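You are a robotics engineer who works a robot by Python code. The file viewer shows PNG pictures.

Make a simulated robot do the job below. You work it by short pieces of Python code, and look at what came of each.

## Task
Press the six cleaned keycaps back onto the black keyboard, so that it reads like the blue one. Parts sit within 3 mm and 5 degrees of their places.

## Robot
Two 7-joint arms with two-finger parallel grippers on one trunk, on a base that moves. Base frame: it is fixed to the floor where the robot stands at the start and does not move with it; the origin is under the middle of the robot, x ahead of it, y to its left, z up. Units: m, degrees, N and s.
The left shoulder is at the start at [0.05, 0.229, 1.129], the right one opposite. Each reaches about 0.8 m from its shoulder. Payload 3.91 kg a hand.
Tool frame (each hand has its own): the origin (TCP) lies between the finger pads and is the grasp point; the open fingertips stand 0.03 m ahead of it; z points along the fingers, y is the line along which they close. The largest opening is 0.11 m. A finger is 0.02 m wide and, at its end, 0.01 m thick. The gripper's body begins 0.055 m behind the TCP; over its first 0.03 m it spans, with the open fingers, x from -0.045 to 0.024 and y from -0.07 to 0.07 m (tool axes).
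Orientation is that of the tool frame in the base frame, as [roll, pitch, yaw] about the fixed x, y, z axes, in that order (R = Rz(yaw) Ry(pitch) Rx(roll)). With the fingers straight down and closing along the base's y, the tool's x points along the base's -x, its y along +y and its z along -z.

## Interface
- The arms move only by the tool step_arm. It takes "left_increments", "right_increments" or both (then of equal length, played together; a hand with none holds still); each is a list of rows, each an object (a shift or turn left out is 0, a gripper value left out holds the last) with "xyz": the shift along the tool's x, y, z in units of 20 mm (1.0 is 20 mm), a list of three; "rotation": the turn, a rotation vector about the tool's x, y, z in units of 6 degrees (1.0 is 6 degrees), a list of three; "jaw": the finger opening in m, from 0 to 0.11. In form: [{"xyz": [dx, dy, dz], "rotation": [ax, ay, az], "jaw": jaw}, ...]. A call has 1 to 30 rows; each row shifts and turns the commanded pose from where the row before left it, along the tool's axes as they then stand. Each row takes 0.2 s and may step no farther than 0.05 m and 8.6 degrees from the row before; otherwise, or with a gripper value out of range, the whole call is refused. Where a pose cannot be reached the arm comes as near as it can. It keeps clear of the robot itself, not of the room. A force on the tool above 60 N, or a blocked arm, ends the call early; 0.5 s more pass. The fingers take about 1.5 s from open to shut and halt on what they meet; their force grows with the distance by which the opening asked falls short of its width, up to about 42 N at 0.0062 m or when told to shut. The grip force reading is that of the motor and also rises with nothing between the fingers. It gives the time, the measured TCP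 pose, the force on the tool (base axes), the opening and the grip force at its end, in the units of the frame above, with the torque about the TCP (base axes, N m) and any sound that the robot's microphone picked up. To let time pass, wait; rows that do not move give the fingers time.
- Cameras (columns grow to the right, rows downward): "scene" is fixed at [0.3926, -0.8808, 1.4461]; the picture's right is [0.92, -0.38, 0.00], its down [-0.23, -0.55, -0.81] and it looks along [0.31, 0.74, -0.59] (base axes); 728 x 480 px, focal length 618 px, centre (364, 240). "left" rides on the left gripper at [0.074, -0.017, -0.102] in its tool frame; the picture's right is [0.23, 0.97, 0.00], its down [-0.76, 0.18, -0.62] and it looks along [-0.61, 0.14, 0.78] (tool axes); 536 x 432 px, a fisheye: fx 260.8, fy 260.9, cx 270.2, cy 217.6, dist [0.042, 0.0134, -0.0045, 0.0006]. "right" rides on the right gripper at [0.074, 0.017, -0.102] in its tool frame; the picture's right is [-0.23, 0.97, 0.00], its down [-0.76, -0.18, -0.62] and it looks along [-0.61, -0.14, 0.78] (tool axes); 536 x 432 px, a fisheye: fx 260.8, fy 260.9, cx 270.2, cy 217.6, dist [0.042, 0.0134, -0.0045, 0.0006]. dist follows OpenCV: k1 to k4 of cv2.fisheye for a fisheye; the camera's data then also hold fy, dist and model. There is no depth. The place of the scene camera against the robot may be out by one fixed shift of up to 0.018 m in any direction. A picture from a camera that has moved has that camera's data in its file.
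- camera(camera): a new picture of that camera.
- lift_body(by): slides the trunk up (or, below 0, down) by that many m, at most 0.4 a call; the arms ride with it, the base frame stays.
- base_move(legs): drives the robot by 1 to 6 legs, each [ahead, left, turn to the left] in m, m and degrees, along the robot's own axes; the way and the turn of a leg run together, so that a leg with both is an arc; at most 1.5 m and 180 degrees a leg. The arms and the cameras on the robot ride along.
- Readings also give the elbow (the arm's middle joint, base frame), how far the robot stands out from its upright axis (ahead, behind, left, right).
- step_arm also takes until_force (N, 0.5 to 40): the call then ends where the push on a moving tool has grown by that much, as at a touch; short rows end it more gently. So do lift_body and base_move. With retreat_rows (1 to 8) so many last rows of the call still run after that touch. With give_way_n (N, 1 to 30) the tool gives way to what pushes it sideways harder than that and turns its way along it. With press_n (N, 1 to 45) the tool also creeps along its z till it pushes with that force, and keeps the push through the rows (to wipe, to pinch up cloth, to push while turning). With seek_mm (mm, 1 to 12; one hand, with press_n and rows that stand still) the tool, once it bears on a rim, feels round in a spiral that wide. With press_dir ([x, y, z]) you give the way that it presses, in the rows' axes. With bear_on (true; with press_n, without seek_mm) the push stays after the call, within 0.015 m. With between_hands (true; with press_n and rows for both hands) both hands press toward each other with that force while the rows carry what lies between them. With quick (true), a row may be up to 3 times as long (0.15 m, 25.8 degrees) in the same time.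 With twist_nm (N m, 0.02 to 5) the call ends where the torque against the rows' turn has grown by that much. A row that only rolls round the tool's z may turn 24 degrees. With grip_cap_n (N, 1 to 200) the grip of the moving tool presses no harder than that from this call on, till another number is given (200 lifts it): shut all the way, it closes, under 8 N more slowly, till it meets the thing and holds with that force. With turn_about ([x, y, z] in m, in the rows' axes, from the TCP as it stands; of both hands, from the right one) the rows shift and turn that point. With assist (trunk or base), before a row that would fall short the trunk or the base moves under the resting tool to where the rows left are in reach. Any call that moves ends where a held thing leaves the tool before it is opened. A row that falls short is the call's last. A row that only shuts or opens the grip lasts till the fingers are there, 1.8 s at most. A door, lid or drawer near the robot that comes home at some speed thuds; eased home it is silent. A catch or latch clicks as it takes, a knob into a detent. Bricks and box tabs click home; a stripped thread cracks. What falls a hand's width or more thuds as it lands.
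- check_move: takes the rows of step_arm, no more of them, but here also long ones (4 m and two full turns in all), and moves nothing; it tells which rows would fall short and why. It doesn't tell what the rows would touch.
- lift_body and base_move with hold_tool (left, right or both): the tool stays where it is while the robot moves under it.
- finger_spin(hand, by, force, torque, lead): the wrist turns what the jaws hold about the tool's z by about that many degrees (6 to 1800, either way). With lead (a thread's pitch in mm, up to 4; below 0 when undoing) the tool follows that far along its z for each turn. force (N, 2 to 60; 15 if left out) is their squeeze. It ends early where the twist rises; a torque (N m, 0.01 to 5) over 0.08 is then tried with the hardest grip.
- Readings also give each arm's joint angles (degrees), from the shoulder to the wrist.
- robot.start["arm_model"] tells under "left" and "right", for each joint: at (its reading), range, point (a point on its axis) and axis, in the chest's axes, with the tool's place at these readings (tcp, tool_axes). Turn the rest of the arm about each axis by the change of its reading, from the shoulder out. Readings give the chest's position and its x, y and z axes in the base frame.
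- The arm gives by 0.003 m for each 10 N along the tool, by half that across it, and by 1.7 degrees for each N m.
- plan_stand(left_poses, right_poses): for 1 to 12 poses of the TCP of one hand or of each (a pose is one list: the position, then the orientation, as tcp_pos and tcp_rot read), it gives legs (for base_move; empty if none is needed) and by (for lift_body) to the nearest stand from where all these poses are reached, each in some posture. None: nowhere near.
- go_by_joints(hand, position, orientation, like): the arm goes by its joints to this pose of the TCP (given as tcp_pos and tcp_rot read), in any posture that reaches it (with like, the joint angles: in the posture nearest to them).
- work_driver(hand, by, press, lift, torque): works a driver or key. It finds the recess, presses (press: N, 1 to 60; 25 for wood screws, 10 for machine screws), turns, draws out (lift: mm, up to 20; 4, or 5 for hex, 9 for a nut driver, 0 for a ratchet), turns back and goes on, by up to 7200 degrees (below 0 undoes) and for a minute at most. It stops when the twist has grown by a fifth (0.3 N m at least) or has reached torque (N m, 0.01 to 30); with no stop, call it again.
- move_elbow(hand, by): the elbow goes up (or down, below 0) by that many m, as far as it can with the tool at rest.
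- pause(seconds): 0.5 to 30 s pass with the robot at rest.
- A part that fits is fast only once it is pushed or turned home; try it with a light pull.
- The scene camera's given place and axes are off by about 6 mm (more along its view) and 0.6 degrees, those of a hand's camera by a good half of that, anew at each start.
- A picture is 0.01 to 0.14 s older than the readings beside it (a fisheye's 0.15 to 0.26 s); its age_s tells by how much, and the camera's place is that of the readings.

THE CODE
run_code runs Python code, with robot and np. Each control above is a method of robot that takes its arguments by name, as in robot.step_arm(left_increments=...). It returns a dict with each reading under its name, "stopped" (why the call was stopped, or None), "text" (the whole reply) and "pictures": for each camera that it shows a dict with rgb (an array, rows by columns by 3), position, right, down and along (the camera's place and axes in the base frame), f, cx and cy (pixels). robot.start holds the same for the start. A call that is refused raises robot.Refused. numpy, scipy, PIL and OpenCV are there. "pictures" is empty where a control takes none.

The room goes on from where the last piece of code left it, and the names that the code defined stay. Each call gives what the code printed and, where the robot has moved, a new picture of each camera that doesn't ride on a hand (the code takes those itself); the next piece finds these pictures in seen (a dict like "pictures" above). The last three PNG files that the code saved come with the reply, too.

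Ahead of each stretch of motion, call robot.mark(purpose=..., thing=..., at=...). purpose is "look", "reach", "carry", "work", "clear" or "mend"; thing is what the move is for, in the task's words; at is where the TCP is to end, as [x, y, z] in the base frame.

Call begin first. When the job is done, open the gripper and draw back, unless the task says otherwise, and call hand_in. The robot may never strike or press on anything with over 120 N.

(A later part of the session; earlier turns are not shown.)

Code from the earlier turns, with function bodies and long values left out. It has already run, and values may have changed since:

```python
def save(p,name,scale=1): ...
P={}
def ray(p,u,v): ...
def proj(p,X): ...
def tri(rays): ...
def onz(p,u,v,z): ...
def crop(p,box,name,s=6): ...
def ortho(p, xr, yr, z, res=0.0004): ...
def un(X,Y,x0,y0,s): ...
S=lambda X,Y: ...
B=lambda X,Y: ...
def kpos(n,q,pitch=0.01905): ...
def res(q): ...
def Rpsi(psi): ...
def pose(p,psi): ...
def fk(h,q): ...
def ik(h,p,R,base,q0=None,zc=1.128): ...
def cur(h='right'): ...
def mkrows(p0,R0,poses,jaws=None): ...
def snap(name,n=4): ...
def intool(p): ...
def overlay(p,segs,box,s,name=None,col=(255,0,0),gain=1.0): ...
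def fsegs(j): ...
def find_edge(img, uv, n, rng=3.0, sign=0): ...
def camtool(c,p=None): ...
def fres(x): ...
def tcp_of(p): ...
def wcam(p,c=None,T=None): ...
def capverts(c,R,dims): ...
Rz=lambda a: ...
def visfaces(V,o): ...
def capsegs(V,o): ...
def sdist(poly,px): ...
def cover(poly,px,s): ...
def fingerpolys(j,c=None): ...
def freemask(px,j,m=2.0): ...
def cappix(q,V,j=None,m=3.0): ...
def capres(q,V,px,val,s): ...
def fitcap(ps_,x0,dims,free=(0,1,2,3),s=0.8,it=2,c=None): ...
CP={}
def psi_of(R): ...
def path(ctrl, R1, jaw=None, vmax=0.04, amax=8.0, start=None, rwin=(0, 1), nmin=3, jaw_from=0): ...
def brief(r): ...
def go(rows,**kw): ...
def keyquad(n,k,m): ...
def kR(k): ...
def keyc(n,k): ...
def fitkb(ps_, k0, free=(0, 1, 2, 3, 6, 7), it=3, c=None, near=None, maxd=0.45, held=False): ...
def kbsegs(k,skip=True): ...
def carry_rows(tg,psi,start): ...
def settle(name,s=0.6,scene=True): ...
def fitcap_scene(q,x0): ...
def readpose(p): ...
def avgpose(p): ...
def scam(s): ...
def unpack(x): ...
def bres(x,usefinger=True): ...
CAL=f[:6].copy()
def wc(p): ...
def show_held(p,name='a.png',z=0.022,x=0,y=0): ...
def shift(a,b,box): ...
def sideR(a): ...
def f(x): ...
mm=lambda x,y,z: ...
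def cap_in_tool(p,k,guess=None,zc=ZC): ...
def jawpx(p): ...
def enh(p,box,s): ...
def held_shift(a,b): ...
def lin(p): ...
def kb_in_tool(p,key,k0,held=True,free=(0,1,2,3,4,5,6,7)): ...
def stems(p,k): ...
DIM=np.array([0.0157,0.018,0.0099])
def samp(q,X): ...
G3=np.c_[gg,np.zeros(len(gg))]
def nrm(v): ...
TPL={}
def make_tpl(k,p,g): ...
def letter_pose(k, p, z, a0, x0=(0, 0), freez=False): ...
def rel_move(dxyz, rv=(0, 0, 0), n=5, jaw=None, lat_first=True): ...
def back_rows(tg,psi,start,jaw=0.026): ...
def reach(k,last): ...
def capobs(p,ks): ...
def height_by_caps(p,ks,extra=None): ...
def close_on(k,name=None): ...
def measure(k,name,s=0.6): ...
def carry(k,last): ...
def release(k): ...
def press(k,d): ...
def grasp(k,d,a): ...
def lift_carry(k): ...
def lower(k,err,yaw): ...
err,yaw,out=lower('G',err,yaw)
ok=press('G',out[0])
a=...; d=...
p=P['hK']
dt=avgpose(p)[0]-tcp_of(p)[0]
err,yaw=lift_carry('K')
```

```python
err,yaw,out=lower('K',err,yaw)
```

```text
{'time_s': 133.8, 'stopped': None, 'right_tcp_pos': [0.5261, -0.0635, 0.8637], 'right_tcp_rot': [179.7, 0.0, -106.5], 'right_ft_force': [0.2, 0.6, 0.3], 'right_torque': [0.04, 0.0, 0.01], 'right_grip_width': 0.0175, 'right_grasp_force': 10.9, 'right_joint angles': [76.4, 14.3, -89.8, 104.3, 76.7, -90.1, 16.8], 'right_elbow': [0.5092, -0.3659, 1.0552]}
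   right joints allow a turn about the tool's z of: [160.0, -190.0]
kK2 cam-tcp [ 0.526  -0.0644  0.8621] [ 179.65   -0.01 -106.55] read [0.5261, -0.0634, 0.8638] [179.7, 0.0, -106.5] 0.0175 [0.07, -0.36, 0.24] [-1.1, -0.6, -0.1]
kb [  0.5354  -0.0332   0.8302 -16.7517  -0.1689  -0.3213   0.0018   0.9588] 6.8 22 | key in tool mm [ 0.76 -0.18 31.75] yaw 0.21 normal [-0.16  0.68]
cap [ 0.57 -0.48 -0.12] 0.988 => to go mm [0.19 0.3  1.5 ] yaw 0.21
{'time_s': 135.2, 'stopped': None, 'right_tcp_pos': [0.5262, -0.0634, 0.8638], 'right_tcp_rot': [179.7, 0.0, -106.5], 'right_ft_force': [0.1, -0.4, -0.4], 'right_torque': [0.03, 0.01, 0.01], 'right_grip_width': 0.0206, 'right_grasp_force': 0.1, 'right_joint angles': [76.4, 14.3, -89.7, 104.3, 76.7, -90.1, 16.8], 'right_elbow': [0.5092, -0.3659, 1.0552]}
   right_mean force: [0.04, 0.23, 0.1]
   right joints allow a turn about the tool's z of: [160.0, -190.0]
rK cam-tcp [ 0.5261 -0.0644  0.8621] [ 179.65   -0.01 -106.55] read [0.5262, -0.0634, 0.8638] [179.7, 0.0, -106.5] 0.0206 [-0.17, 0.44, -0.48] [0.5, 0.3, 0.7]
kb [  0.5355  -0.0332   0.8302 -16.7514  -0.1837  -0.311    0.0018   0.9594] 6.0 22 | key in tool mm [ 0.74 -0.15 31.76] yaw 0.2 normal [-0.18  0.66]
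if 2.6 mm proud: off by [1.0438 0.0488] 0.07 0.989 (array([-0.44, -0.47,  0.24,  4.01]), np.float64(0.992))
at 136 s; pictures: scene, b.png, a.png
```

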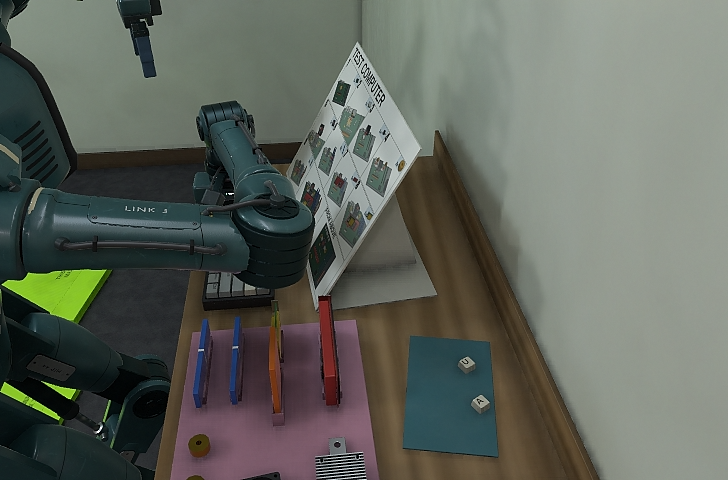

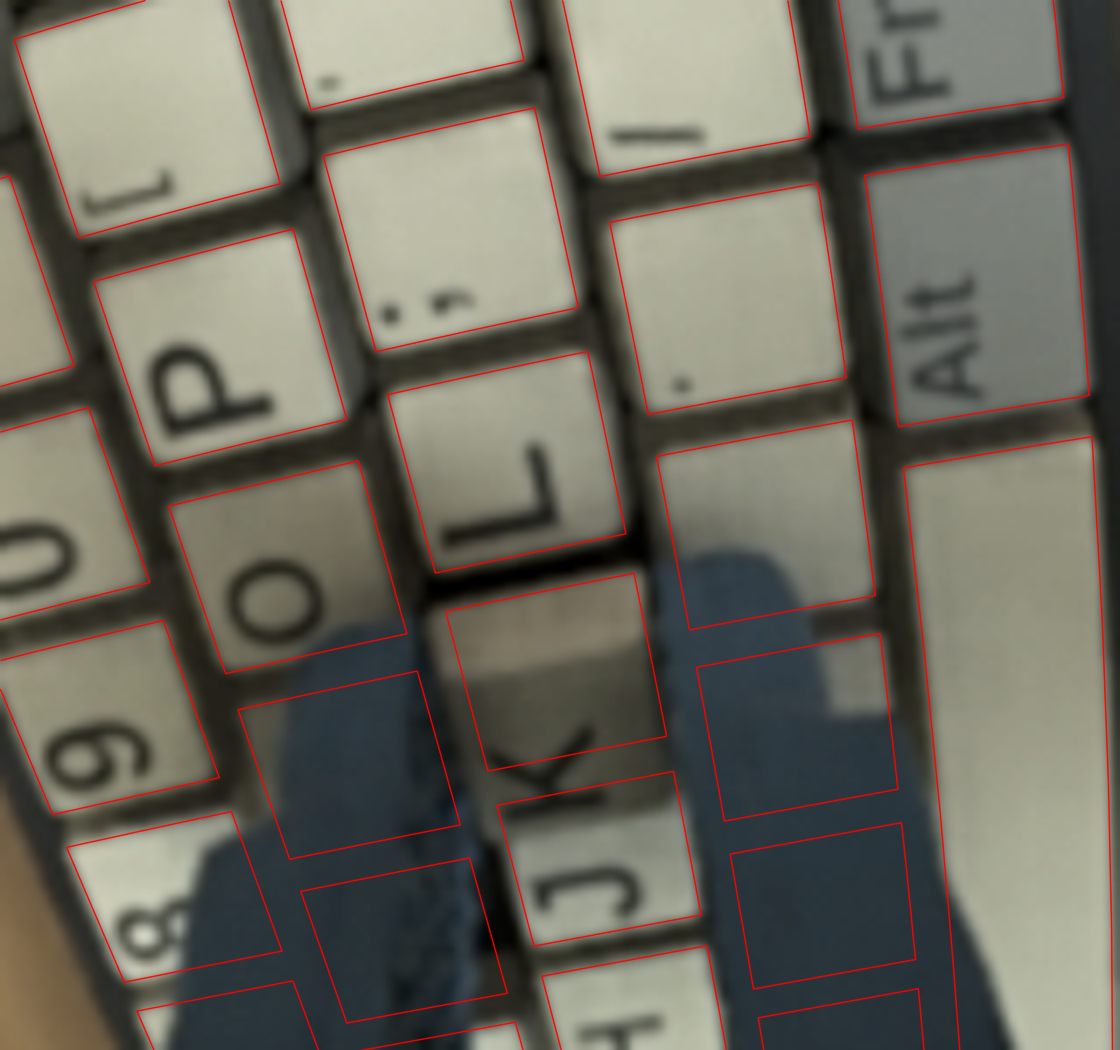

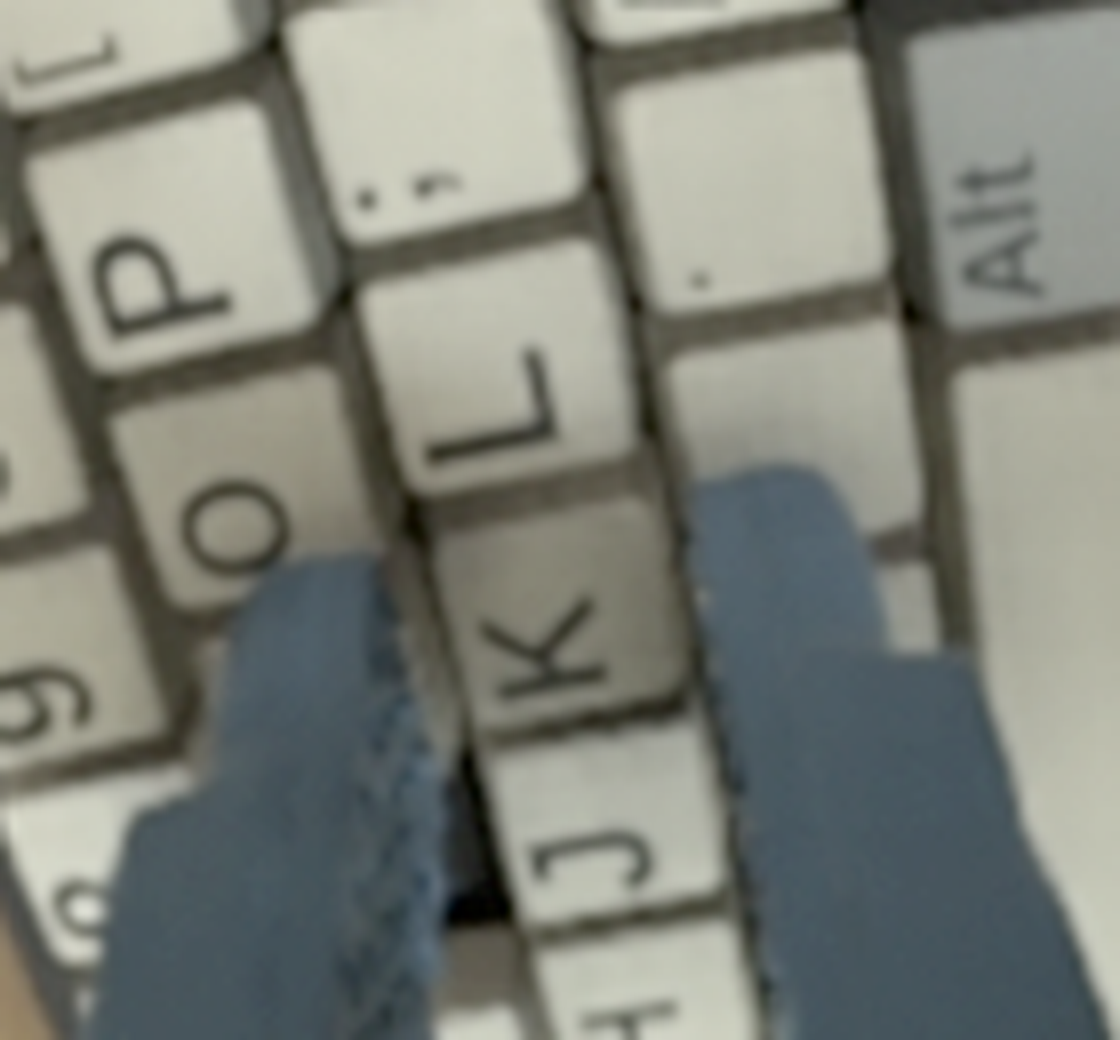

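```python
ok=press('K',out[0]);print(ok)
pts=[onz(wcam(P[n]),*un(*uv,0,0,2),0.8015) for n,uv in [('hK',(775,458)),('hK',(1055,105)),('hR',(5,135)),('hR',(375,523))]];print(np.array(pts))
A_=np.array(pts)[:,:2];c_=A_.mean(0);n_=np.linalg.svd(A_-c_)[2][1];n_*=np.sign(n_[0]);print(n_,[(k,(c_-CP[k][:2])@n_) for k in 'UA'])
q=camtool(CAL)
for uv in [(175,645),(1008,533),(220,550),(935,433),(125,810)]:
    o_,d_=ray(q,*un(*uv,0,0,2));print(o_+d_*(0.024-o_[0])/d_[0])
o_,d_=ray(wcam(P['hK']),*un(958,455,0,0,2));print('rail top',o_+d_*((c_-o_[:2])@n_)/(d_[:2]@n_))
```

```text
{'time_s': 136.8, 'stopped': None, 'right_tcp_pos': [0.526, -0.0651, 0.8681], 'right_tcp_rot': [179.7, 0.0, -106.5], 'right_ft_force': [0.7, 0.7, 0.4], 'right_torque': [0.01, -0.01, 0.0], 'right_grip_width': 0.0, 'right_grasp_force': 32.3, 'right_joint angles': [76.7, 14.5, -89.4, 104.8, 77.2, -90.6, 17.0], 'right_elbow': [0.5111, -0.3675, 1.0597]}
   right joints allow a turn about the tool's z of: [160.0, -190.0]
{'time_s': 139.5, 'stopped': "stopped in row 11 (right hand): the force on the tool changed by as much as was asked; the commanded pose now lies on the row's line, as far along as the tool got", 'right_tcp_pos': [0.5277, -0.0649, 0.8602], 'right_tcp_rot': [-179.9, 0.1, -106.6], 'right_ft_force': [-0.9, 0.4, 0.1], 'right_torque': [-0.01, 0.01, 0.01], 'right_grip_width': 0.0, 'right_grasp_force': 32.7, 'right_joint angles': [76.2, 14.4, -89.8, 104.5, 76.2, -90.1, 16.9], 'right_elbow': [0.5081, -0.3651, 1.0543]}
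   right joints allow a turn about the tool's z of: [160.0, -190.0]
   heard: snap
   stopped in row 11 (right hand): the force on the tool changed by as much as was asked; the commanded pose now lies on the row's line, as far along as the tool got
pK cam-tcp [ 0.5264 -0.0652  0.8622] [ 179.97    0.05 -106.72] read [0.5264, -0.0654, 0.8625] [-179.9, 0.1, -106.6] 0.0 [-0.18, 0.18, 0.14] [0.5, 1.0, -0.4]
kb [  0.536   -0.0331   0.8318 -16.8635  -0.2282  -0.3184   0.0018   0.9679] 6.8 24 | key in tool mm [-0.16  0.1  30.2 ] yaw 0.15 normal [-0.28  0.35]
True
[[ 0.7915 -0.5403  0.8015]
 [ 0.8447 -0.3687  0.8015]
 [ 0.7685 -0.6024  0.8015]
 [ 0.8338 -0.3922  0.8015]]
[ 0.9539 -0.3   ] [('U', np.float64(0.07483710809181673)), ('A', np.float64(0.07294865731904694))]
[ 0.024  -0.0529 -0.0754]
[ 0.024   0.0533 -0.0755]
[ 0.024  -0.0527 -0.0579]
[ 0.024   0.0535 -0.0577]
[ 0.024  -0.0503 -0.099 ]
rail top [ 0.8077 -0.4821  0.863 ]
at 140 s; pictures: scene, a.png
```

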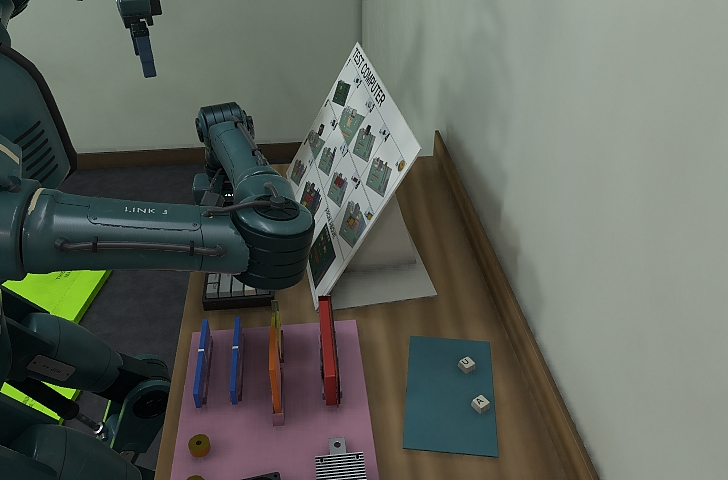

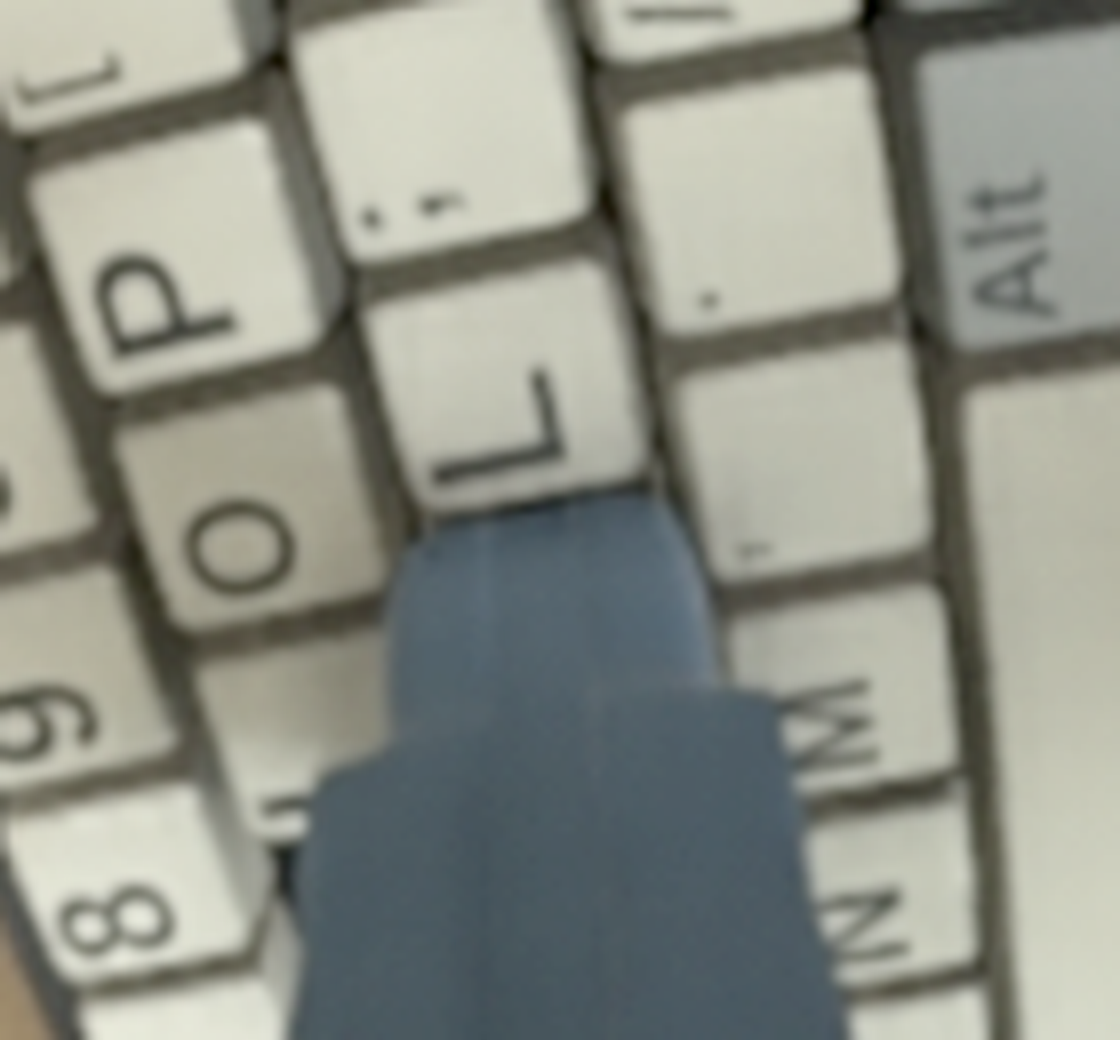

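```python
d,a=reach('U','pK')
```

```text
19 every row is in reach
{'time_s': 144.2, 'stopped': None, 'right_tcp_pos': [0.7517, -0.4134, 0.8536], 'right_tcp_rot': [179.9, 0.1, -79.0], 'right_ft_force': [-0.5, -0.1, 0.7], 'right_torque': [0.01, 0.01, -0.02], 'right_grip_width': 0.0259, 'right_grasp_force': 0.2, 'right_joint angles': [76.0, 38.5, -79.3, 56.5, 79.9, -85.6, -83.4], 'right_elbow': [0.4579, -0.485, 1.073]}
   right joints allow a turn about the tool's z of: [260.0, -90.0]
hU cam-tcp [ 0.7513 -0.4138  0.854 ] [179.84  -0.06 -78.99] read [0.7515, -0.4132, 0.8536] [179.9, 0.1, -79.0] 0.0259 [-0.24, 0.08, -0.15] [-0.2, -0.9, -0.4]
cap in tool [ 1.4914  1.0164 41.1925] -0.27898261356051535 [  0.7504  -0.4155   0.8128 100.7354] 4.9689976498681965
free dims [ 1.5169  0.7721 41.1918] -0.5648019553119781 [0.0157 0.0188 0.0083 1.0791]
at 145 s; pictures: scene, a.png, b.png
```

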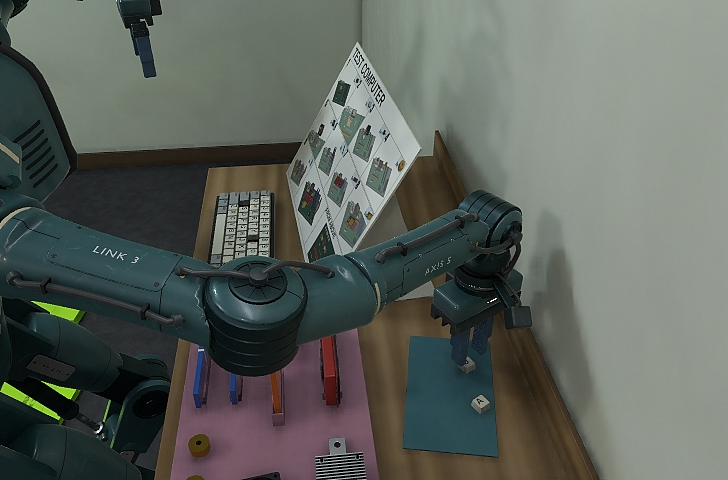

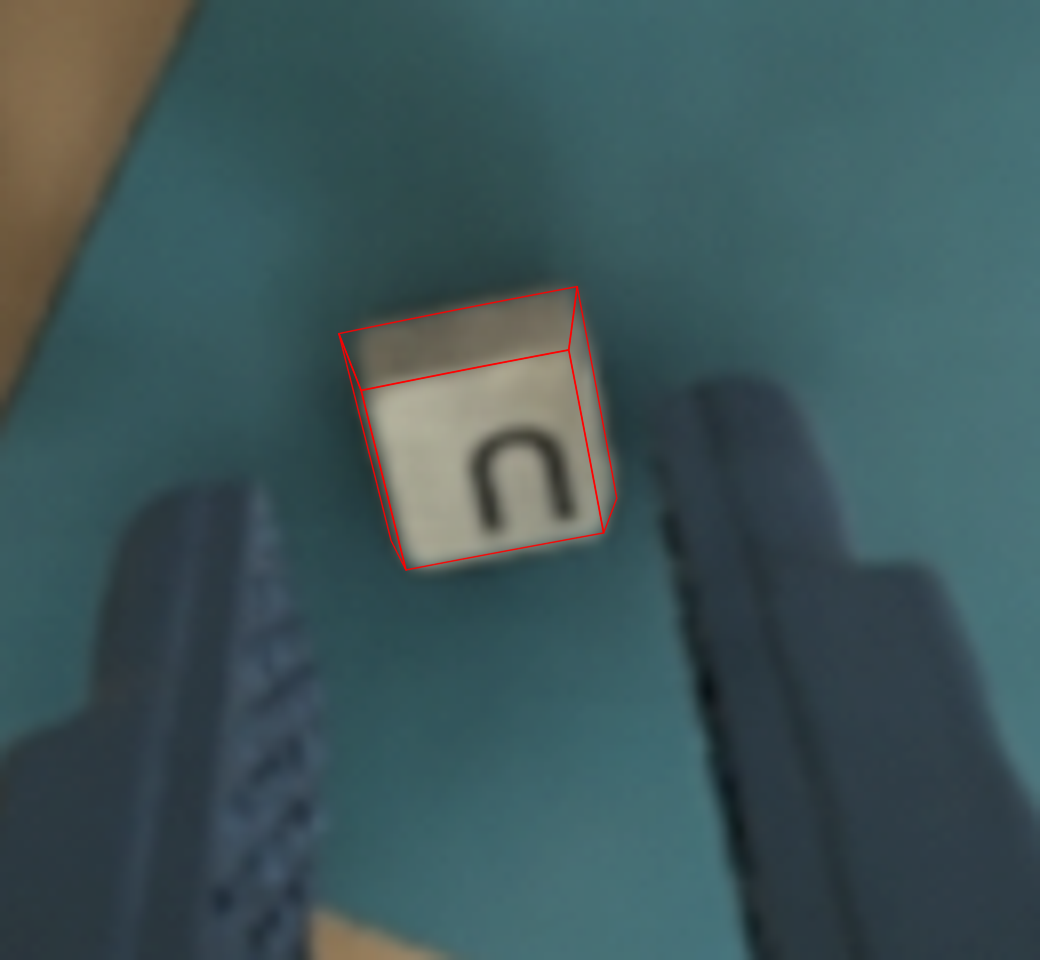

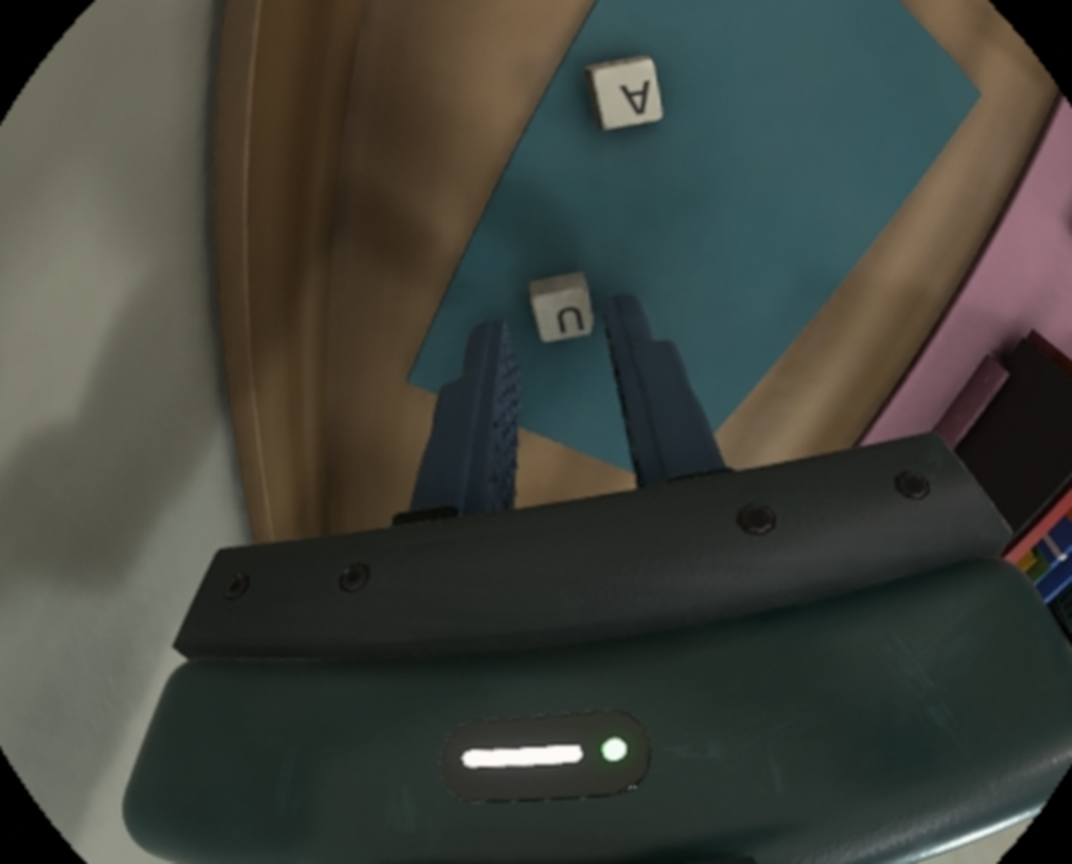

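```python
def make_tpl(k,p,g):
    x,e=fitcap([p],g,[0.0162,0.0178,0.0097],free=[0,1,3,7],it=3);TPL[k]=nrm(samp(wcam(p),G3@Rz(x[3]).T+x[:3]));return x
for n in ['hK','hE2','hU']:
    x=make_tpl('U',P[n],CP['U'][:4].copy());lp=letter_pose('U',P['hU'],d[2],0);print(n,lp)
d[:2]=lp[0][:2]*1e-3
grasp('U',d,-0.3)
```

```text
hK (array([ 1.03,  1.39, -0.19]), np.float64(0.992))
hE2 (array([ 1.04,  1.56, -0.99]), np.float64(0.968))
hU (array([ 1.6 ,  1.21, -0.43]), np.float64(1.0))
{'time_s': 146.7, 'stopped': None, 'right_tcp_pos': [0.7508, -0.4174, 0.8323], 'right_tcp_rot': [179.9, 0.1, -79.1], 'right_ft_force': [-0.2, -1.2, 0.5], 'right_torque': [-0.01, -0.03, 0.0], 'right_grip_width': 0.0259, 'right_grasp_force': 0.1, 'right_joint angles': [73.9, 38.2, -79.3, 55.5, 79.2, -83.4, -84.0], 'right_elbow': [0.4586, -0.486, 1.0601]}
   right joints allow a turn about the tool's z of: [260.0, -80.0]
gU cam-tcp [ 0.7495 -0.4163  0.8321] [179.98  -0.06 -79.14] read [0.7508, -0.4173, 0.8323] [179.9, 0.1, -79.0] 0.0259 [-0.24, -0.06, 0.26] [0.2, -0.5, -0.3]
z 0.0203 (array([-0.57, -0.85, -0.41]), np.float64(0.993)) (array([-0.53, -0.85, -0.41, -0.07]), np.float64(0.993))
{'time_s': 148.0, 'stopped': None, 'right_tcp_pos': [0.7502, -0.4161, 0.8339], 'right_tcp_rot': [180.0, -0.1, -79.5], 'right_ft_force': [-0.5, 0.0, 2.5], 'right_torque': [-0.02, 0.03, -0.02], 'right_grip_width': 0.0178, 'right_grasp_force': 11.1, 'right_joint angles': [73.9, 38.2, -79.2, 55.6, 79.2, -83.5, -83.5], 'right_elbow': [0.4613, -0.4871, 1.0613]}
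   right_mean force: [-0.13, 0.22, 1.1]
   right joints allow a turn about the tool's z of: [260.0, -80.0]
cU cam-tcp [ 0.7503 -0.4167  0.8336] [179.92  -0.08 -79.57] read [0.7502, -0.4161, 0.8339] [180.0, -0.1, -79.5] 0.0178 [-0.42, 0.2, 2.6] [-0.3, 0.2, 2.4]
11.4 (array([-0.32,  0.09, -0.6 ]), np.float64(0.992))
at 149 s; pictures: scene, a.png
```

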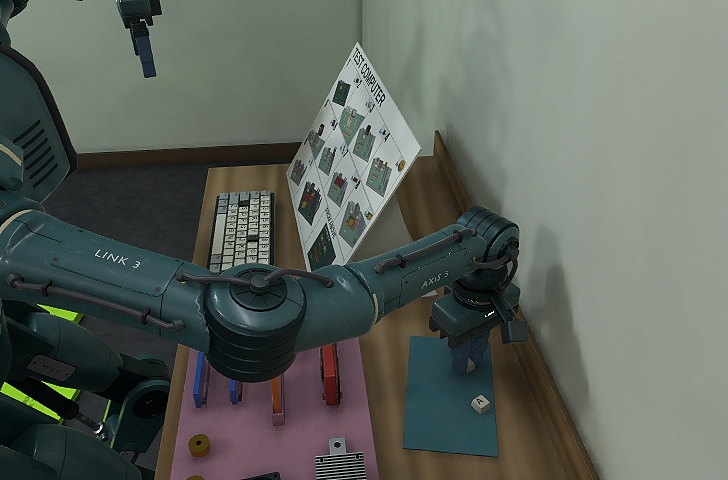

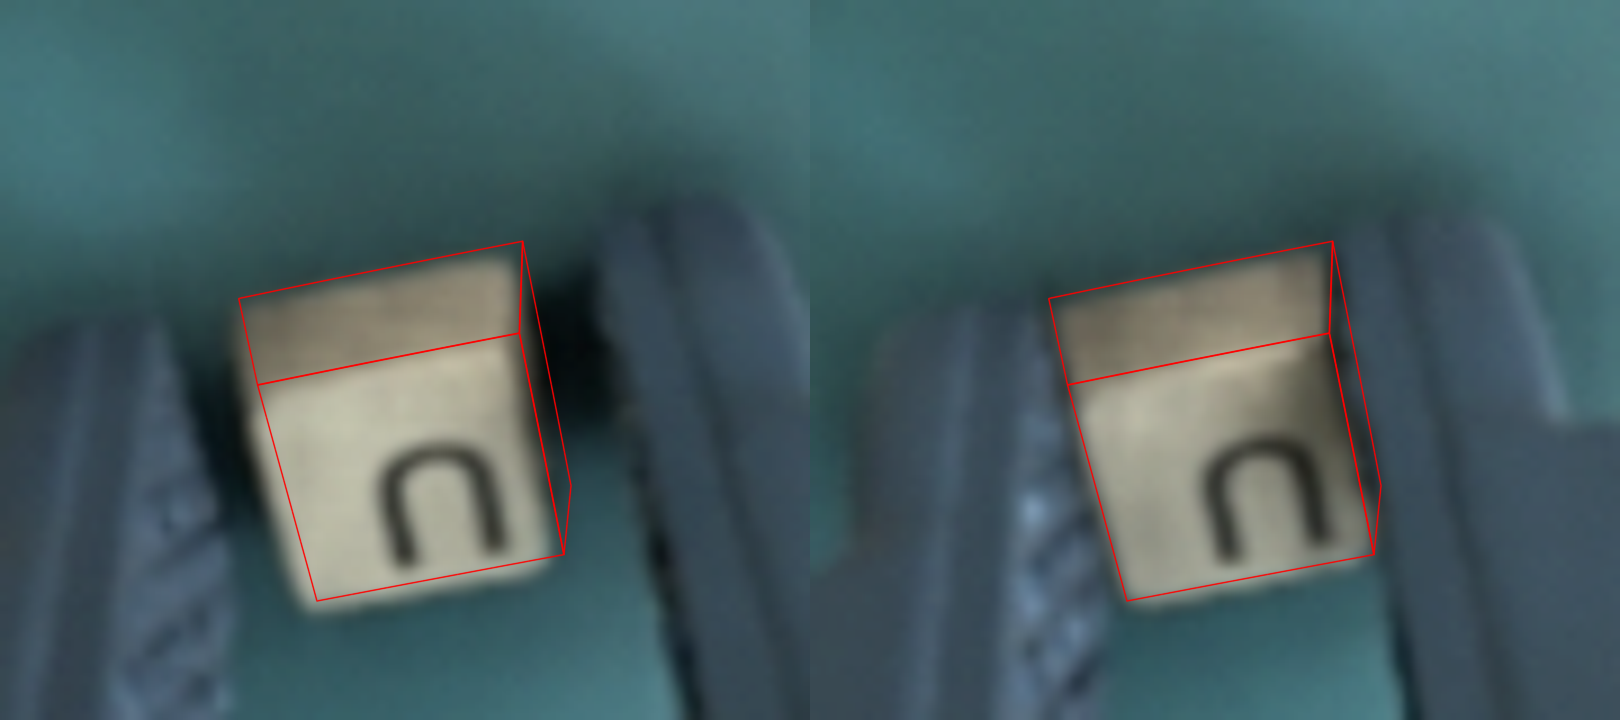

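```python
def avg_tpl(k,ns):
    T=[]
    for n in ns: make_tpl(k,P[n],CP[k][:4].copy());T.append(TPL[k])
    TPL[k]=nrm(np.mean(T,0))
avg_tpl('U',['hK','hU'])
err,yaw=lift_carry('U')
```

```text
HZ 0.02127761028695859
26 every row is in reach
{'time_s': 154.0, 'stopped': None, 'right_tcp_pos': [0.5488, -0.0466, 0.8727], 'right_tcp_rot': [-180.0, -0.4, 163.5], 'right_ft_force': [0.3, 0.1, -0.2], 'right_torque': [-0.01, -0.03, -0.03], 'right_grip_width': 0.0178, 'right_grasp_force': 11.2, 'right_joint angles': [76.7, 10.8, -87.3, 97.7, 77.3, -91.9, 103.1], 'right_elbow': [0.515, -0.3426, 1.0573]}
   right joints allow a turn about the tool's z of: [80.0, -270.0]
kU cam-tcp [ 0.5491 -0.0484  0.8734] [179.93  -0.36 163.38] read [0.5499, -0.0485, 0.8746] [179.9, -0.4, 163.5] 0.0178 [0.17, -0.05, -0.3] [-0.6, -0.3, 0.3]
kb [  0.5353  -0.0332   0.8315 -16.7931   0.1264   0.2715   0.0018   0.8806] 9.0 31 | key in tool mm [-1.68  0.99 42.03] yaw 0.17 normal [ 0.08 -0.06]
cap [-1.4   0.08  0.83] 0.983 => to go mm [-0.28  0.91 11.78] yaw 0.17
at 155 s; pictures: scene, b.png
```

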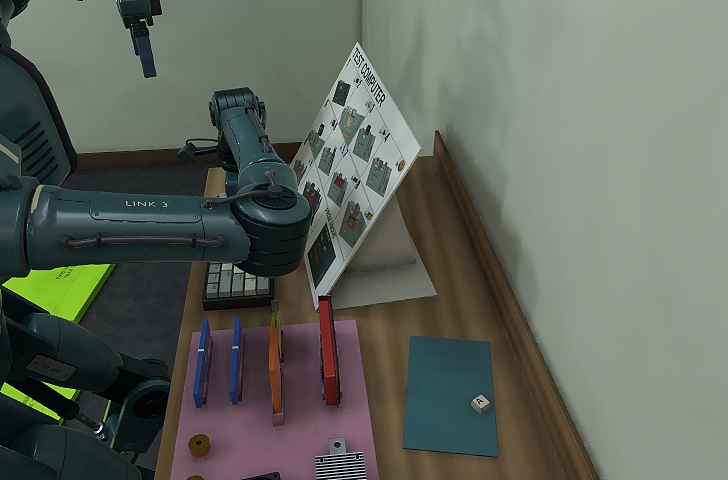

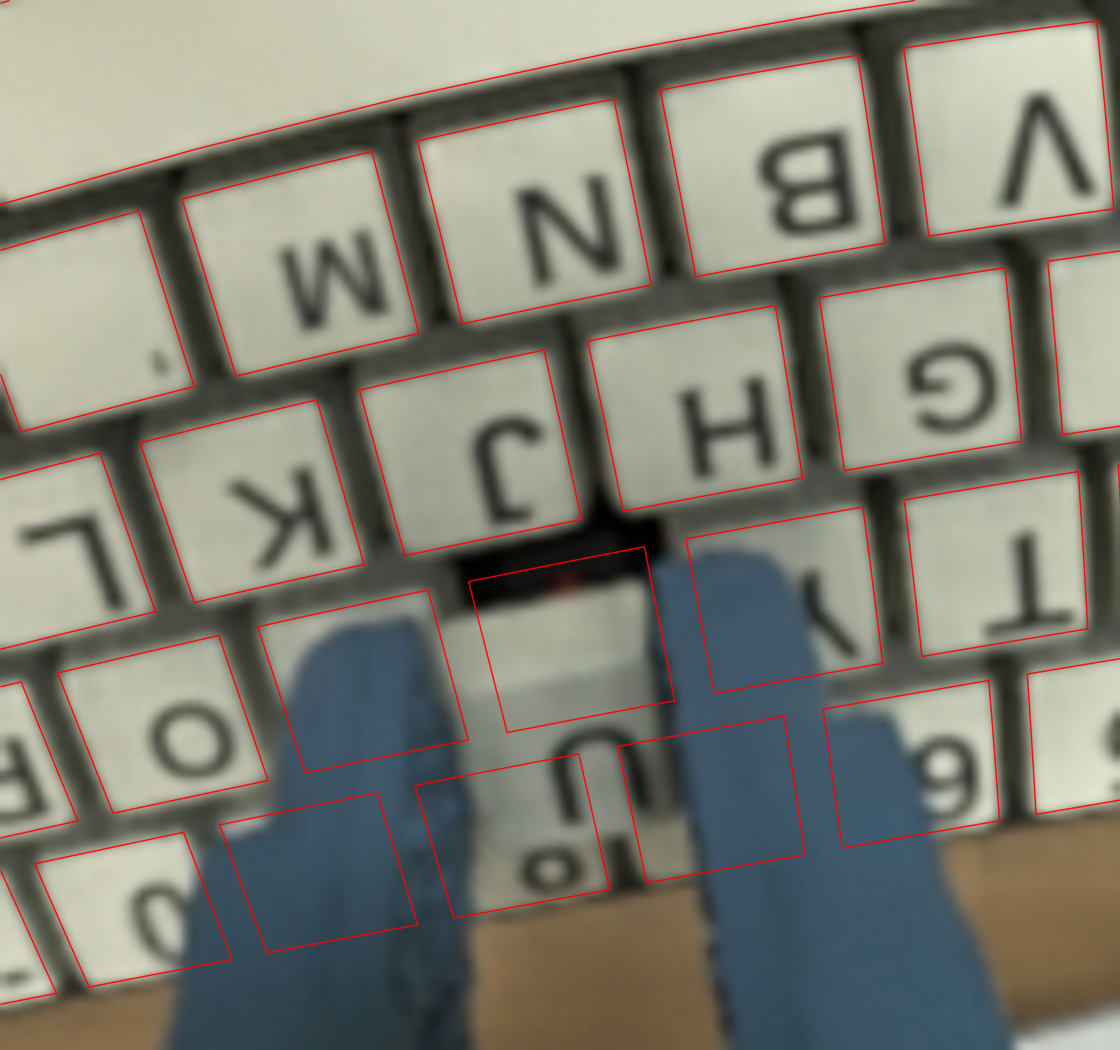

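```python
err[1]+=0.2
err,yaw,out=lower('U',err,yaw)
```

```text
{'time_s': 156.1, 'stopped': None, 'right_tcp_pos': [0.5513, -0.0463, 0.8629], 'right_tcp_rot': [179.9, -0.4, 163.5], 'right_ft_force': [0.7, 0.5, -0.5], 'right_torque': [-0.04, 0.03, -0.02], 'right_grip_width': 0.0178, 'right_grasp_force': 11.4, 'right_joint angles': [75.7, 10.4, -88.0, 96.7, 76.3, -91.0, 102.6], 'right_elbow': [0.5109, -0.3457, 1.0501]}
   right joints allow a turn about the tool's z of: [70.0, -270.0]
kU2 cam-tcp [ 0.551  -0.0467  0.8631] [179.97  -0.27 163.46] read [0.5513, -0.0466, 0.8627] [179.9, -0.4, 163.5] 0.0178 [0.03, 0.18, 0.0] [-0.3, -0.3, -0.3]
kb [  0.5361  -0.0333   0.832  -16.7193   0.0993   0.1066   0.0018   0.8996] 9.2 31 | key in tool mm [-1.12 -1.01 31.06] yaw 0.17 normal [ 0.16 -0.07]
cap [-1.38  0.09  0.51] 0.985 => to go mm [ 0.26 -1.1   0.81] yaw 0.17
at 157 s; pictures: scene, b.png
```

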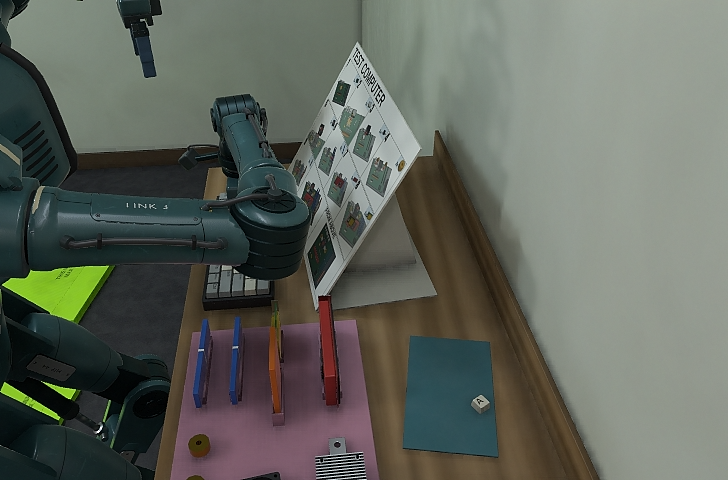

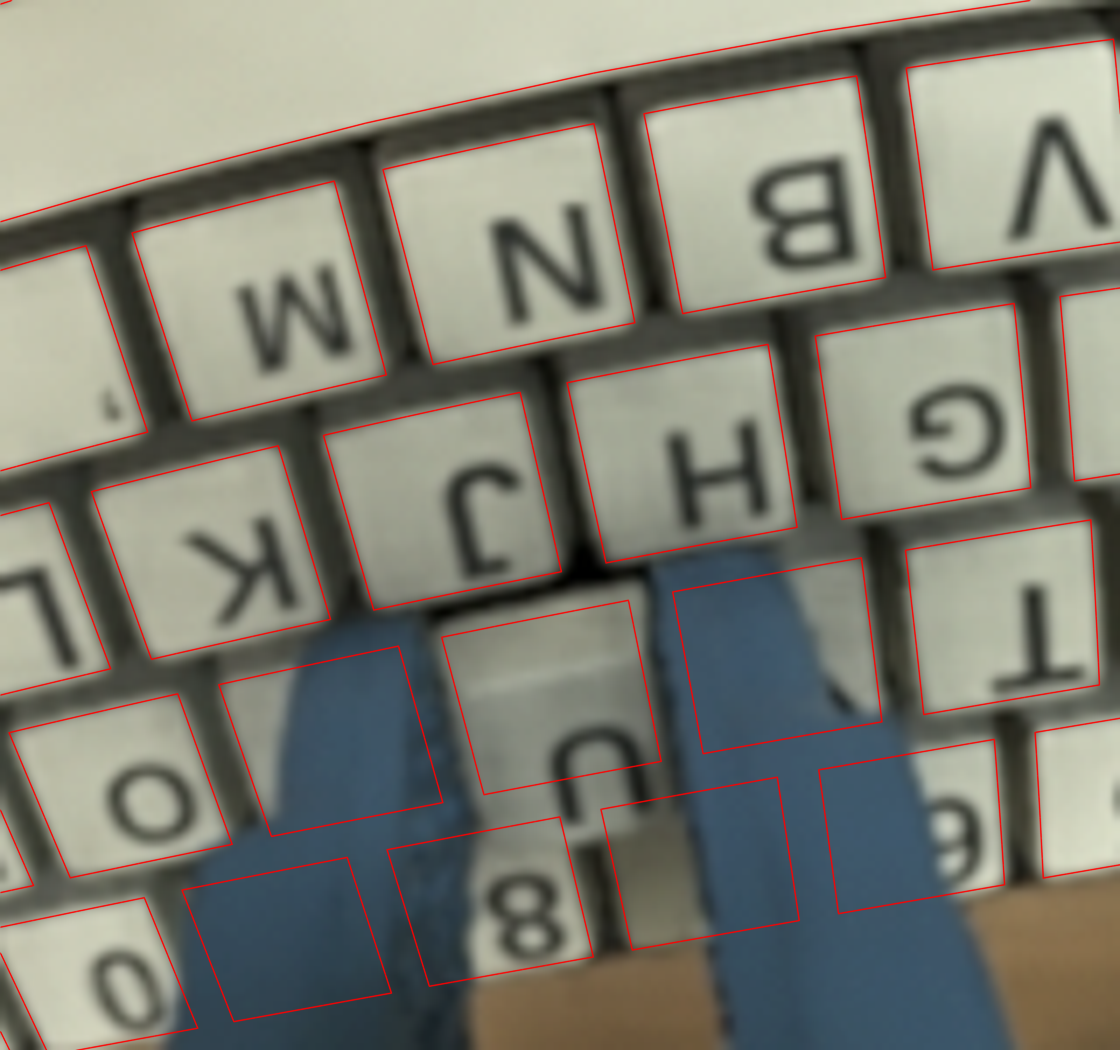

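```python
go([{'xyz':mm(0,-0.45,0.15)},{'xyz':mm(0,-0.35,0.15)}],until_force=2.5)
err,yaw=measure('U','kU3',0.7);out=None
if abs(err[0])<0.75 and abs(err[1]+0.2)<0.7: out=release('U')
```

```text
{'time_s': 157.6, 'stopped': None, 'right_tcp_pos': [0.5509, -0.0478, 0.8637], 'right_tcp_rot': [179.9, -0.4, 163.5], 'right_ft_force': [-0.1, -1.0, -1.1], 'right_torque': [-0.02, -0.02, 0.03], 'right_grip_width': 0.0178, 'right_grasp_force': 11.6, 'right_joint angles': [75.7, 10.8, -88.0, 97.0, 76.2, -90.9, 102.7], 'right_elbow': [0.5131, -0.3436, 1.0515]}
   right joints allow a turn about the tool's z of: [80.0, -270.0]
kU3 cam-tcp [ 0.551  -0.0467  0.8623] [-179.97   -0.33  163.41] read [0.5507, -0.0474, 0.8636] [179.9, -0.4, 163.5] 0.0178 [0.06, -0.16, -0.11] [0.4, -0.1, 0.0]
kb [  0.5363  -0.0322   0.8314 -16.7496   0.0579   0.1354   0.0018   0.8941] 9.3 31 | key in tool mm [-0.99  0.16 30.94] yaw 0.16 normal [ 0.19 -0.09]
cap [-1.39  0.08  0.56] 0.986 => to go mm [0.4  0.08 0.69] yaw 0.16
{'time_s': 158.9, 'stopped': None, 'right_tcp_pos': [0.5506, -0.0474, 0.8636], 'right_tcp_rot': [179.9, -0.4, 163.5], 'right_ft_force': [-0.5, -0.3, -0.5], 'right_torque': [0.0, 0.0, -0.01], 'right_grip_width': 0.0204, 'right_grasp_force': 0.1, 'right_joint angles': [75.7, 10.7, -88.0, 97.0, 76.2, -91.0, 102.7], 'right_elbow': [0.5131, -0.3436, 1.0515]}
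   right_mean force: [0.16, 0.33, -0.41]
   right joints allow a turn about the tool's z of: [80.0, -270.0]
rU cam-tcp [ 0.551  -0.0467  0.8623] [-179.97   -0.33  163.41] read [0.5506, -0.0474, 0.8636] [179.9, -0.4, 163.5] 0.0204 [0.13, 0.15, 0.29] [0.0, 0.8, -1.0]
kb [  0.5364  -0.0322   0.8314 -16.7507   0.0634   0.1572   0.0018   0.8935] 8.4 31 | key in tool mm [-1.03  0.12 30.96] yaw 0.16 normal [ 0.18 -0.09]
if 2.6 mm proud: off by [0.3808 0.4952] 0.09 0.991 (array([-1.61,  0.52,  0.05,  1.79]), np.float64(0.993))
at 159 s; pictures: scene, b.png, a.png
```

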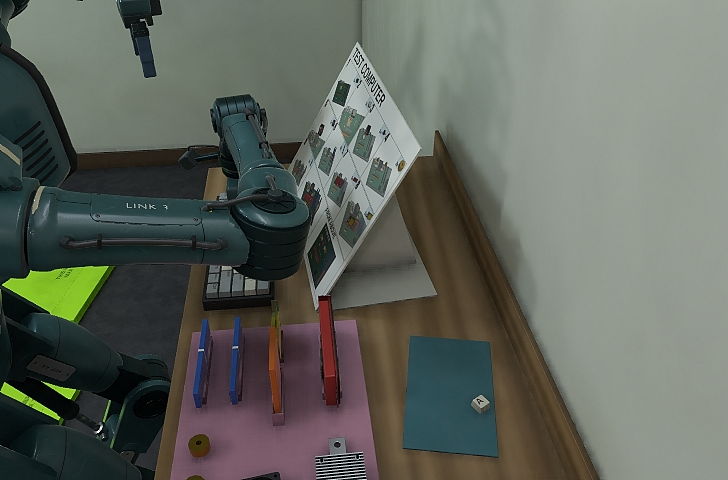

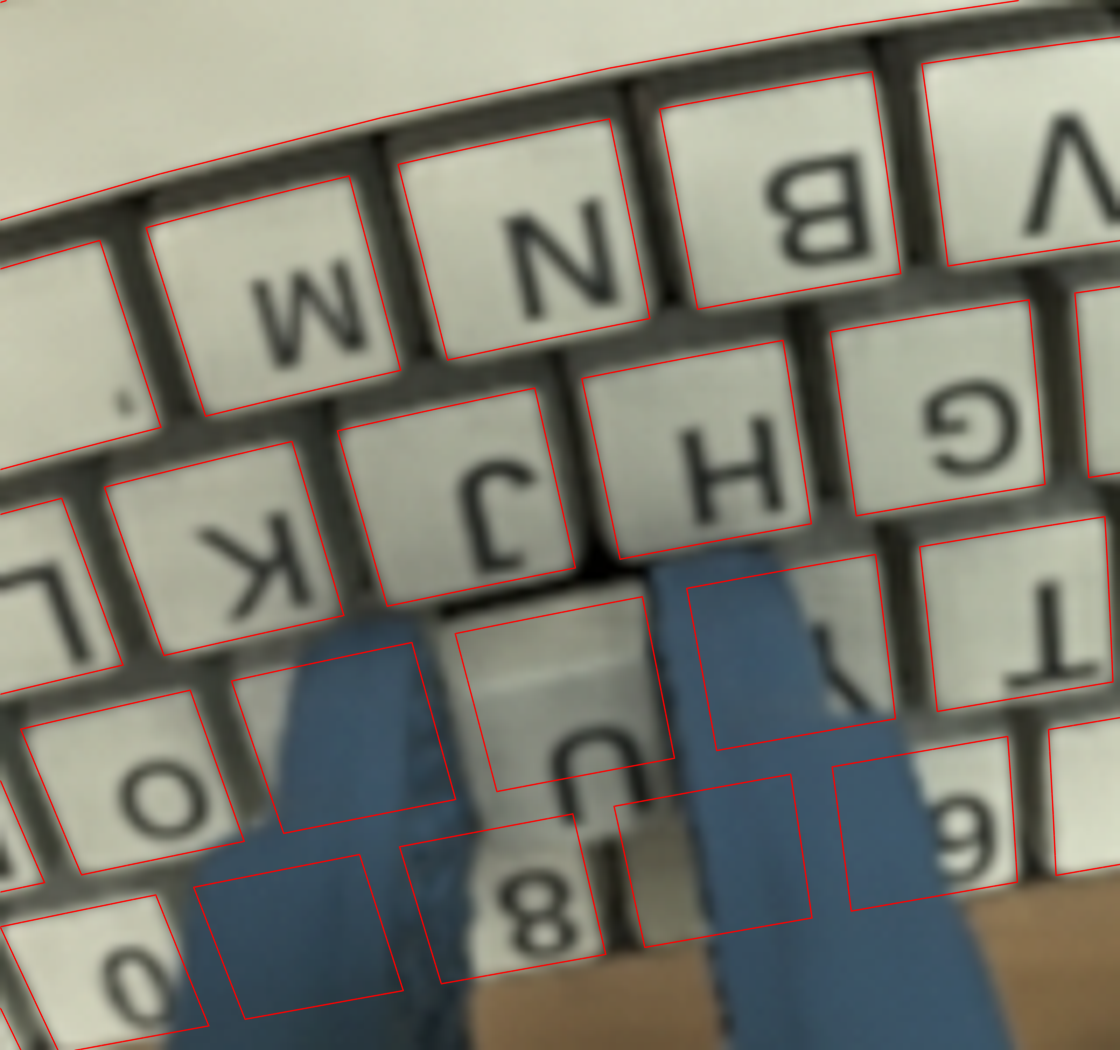

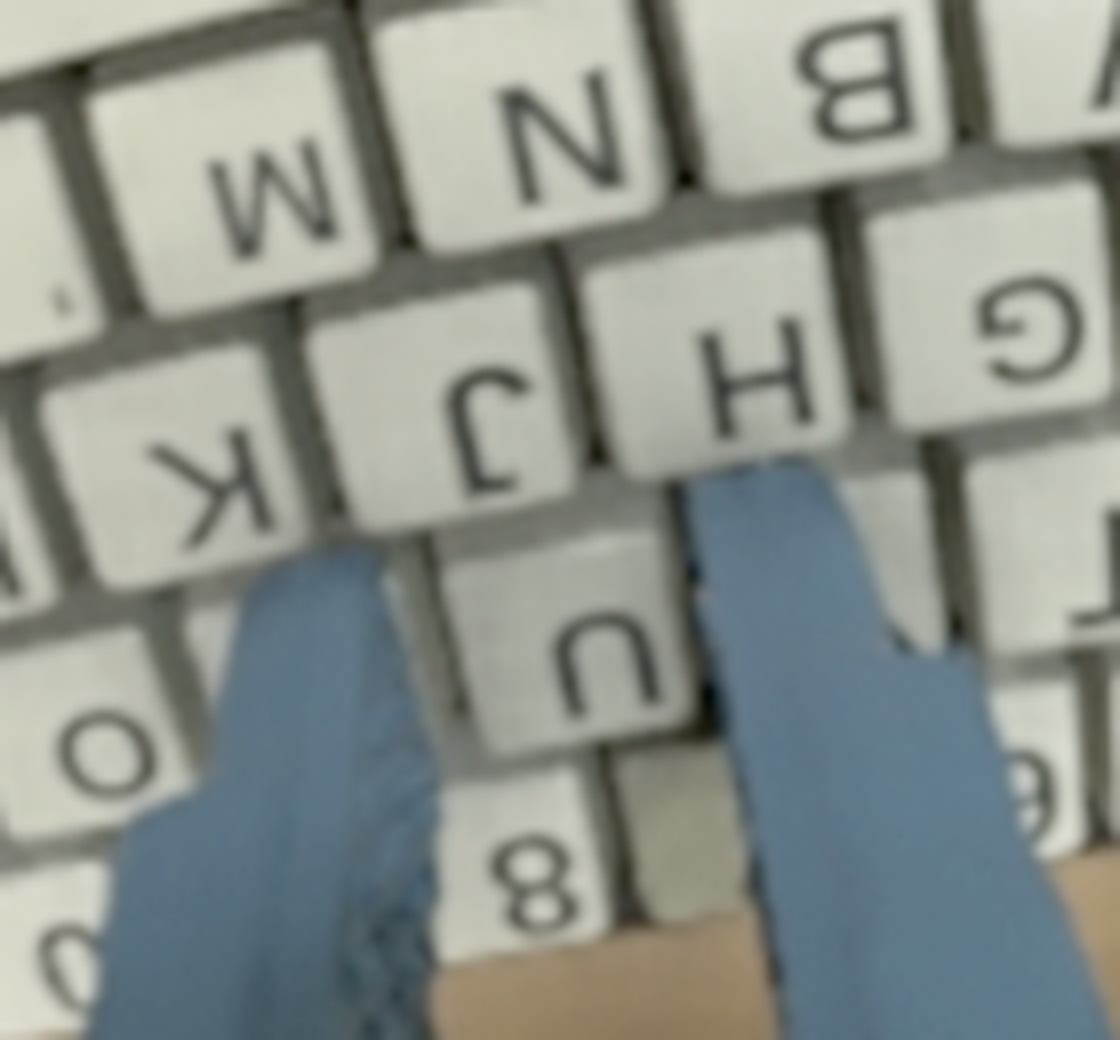

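```python
ok=press('U',out[0]);print(ok)
if ok: d,a=reach('A','pU')
```

```text
{'time_s': 160.9, 'stopped': None, 'right_tcp_pos': [0.552, -0.0462, 0.864], 'right_tcp_rot': [179.9, -0.4, 163.5], 'right_ft_force': [-0.2, 0.6, -0.8], 'right_torque': [0.0, -0.04, -0.04], 'right_grip_width': 0.0002, 'right_grasp_force': 32.9, 'right_joint angles': [76.0, 10.8, -87.6, 97.1, 76.6, -91.4, 102.6], 'right_elbow': [0.5138, -0.3464, 1.0509]}
   right joints allow a turn about the tool's z of: [80.0, -270.0]
{'time_s': 163.7, 'stopped': "stopped in row 11 (right hand): the force on the tool changed by as much as was asked; the commanded pose now lies on the row's line, as far along as the tool got", 'right_tcp_pos': [0.5518, -0.0478, 0.8612], 'right_tcp_rot': [179.9, -0.4, 163.5], 'right_ft_force': [1.0, 0.3, 1.0], 'right_torque': [0.01, -0.03, -0.02], 'right_grip_width': 0.0002, 'right_grasp_force': 33.0, 'right_joint angles': [75.4, 10.7, -87.9, 96.8, 76.0, -91.0, 102.4], 'right_elbow': [0.5107, -0.3466, 1.0492]}
   right joints allow a turn about the tool's z of: [80.0, -270.0]
   heard: snap
   stopped in row 11 (right hand): the force on the tool changed by as much as was asked; the commanded pose now lies on the row's line, as far along as the tool got
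pU cam-tcp [ 0.5526 -0.0473  0.8617] [-179.99   -0.28  163.47] read [0.5518, -0.0478, 0.8612] [179.9, -0.4, 163.5] 0.0002 [0.3, 0.03, 0.39] [0.5, 0.8, 0.2]
kb [  0.5371  -0.0326   0.8319 -16.7044   0.0555   0.0789   0.0018   0.8995] 8.9 33 | key in tool mm [-0.15  0.06 29.92] yaw 0.18 normal [ 0.2  -0.06]
True
21 every row is in reach
{'time_s': 168.9, 'stopped': None, 'right_tcp_pos': [0.7308, -0.4794, 0.8573], 'right_tcp_rot': [-179.9, -0.4, -78.7], 'right_ft_force': [0.0, -0.2, -0.1], 'right_torque': [-0.01, -0.03, 0.01], 'right_grip_width': 0.026, 'right_grasp_force': 0.1, 'right_joint angles': [74.5, 46.8, -76.9, 59.3, 79.7, -85.9, -89.5], 'right_elbow': [0.4333, -0.5191, 1.0708]}
   right joints allow a turn about the tool's z of: [260.0, -80.0]
hA cam-tcp [ 0.7306 -0.4793  0.8566] [-179.84   -0.35  -78.72] read [0.7307, -0.4793, 0.8575] [-179.9, -0.4, -78.7] 0.026 [-0.17, 0.43, -0.43] [0.2, 0.0, -0.8]
cap in tool [ 0.557  -2.5935 44.4623] 1.3106175219167397 [  0.7334  -0.4796   0.8122 102.5924] 5.307731584047963
free dims [ 0.6891 -2.3526 44.4624] 1.1294318701289825 [0.0162 0.0178 0.0097 0.8739]
at 169 s; pictures: scene, a.png, b.png
```

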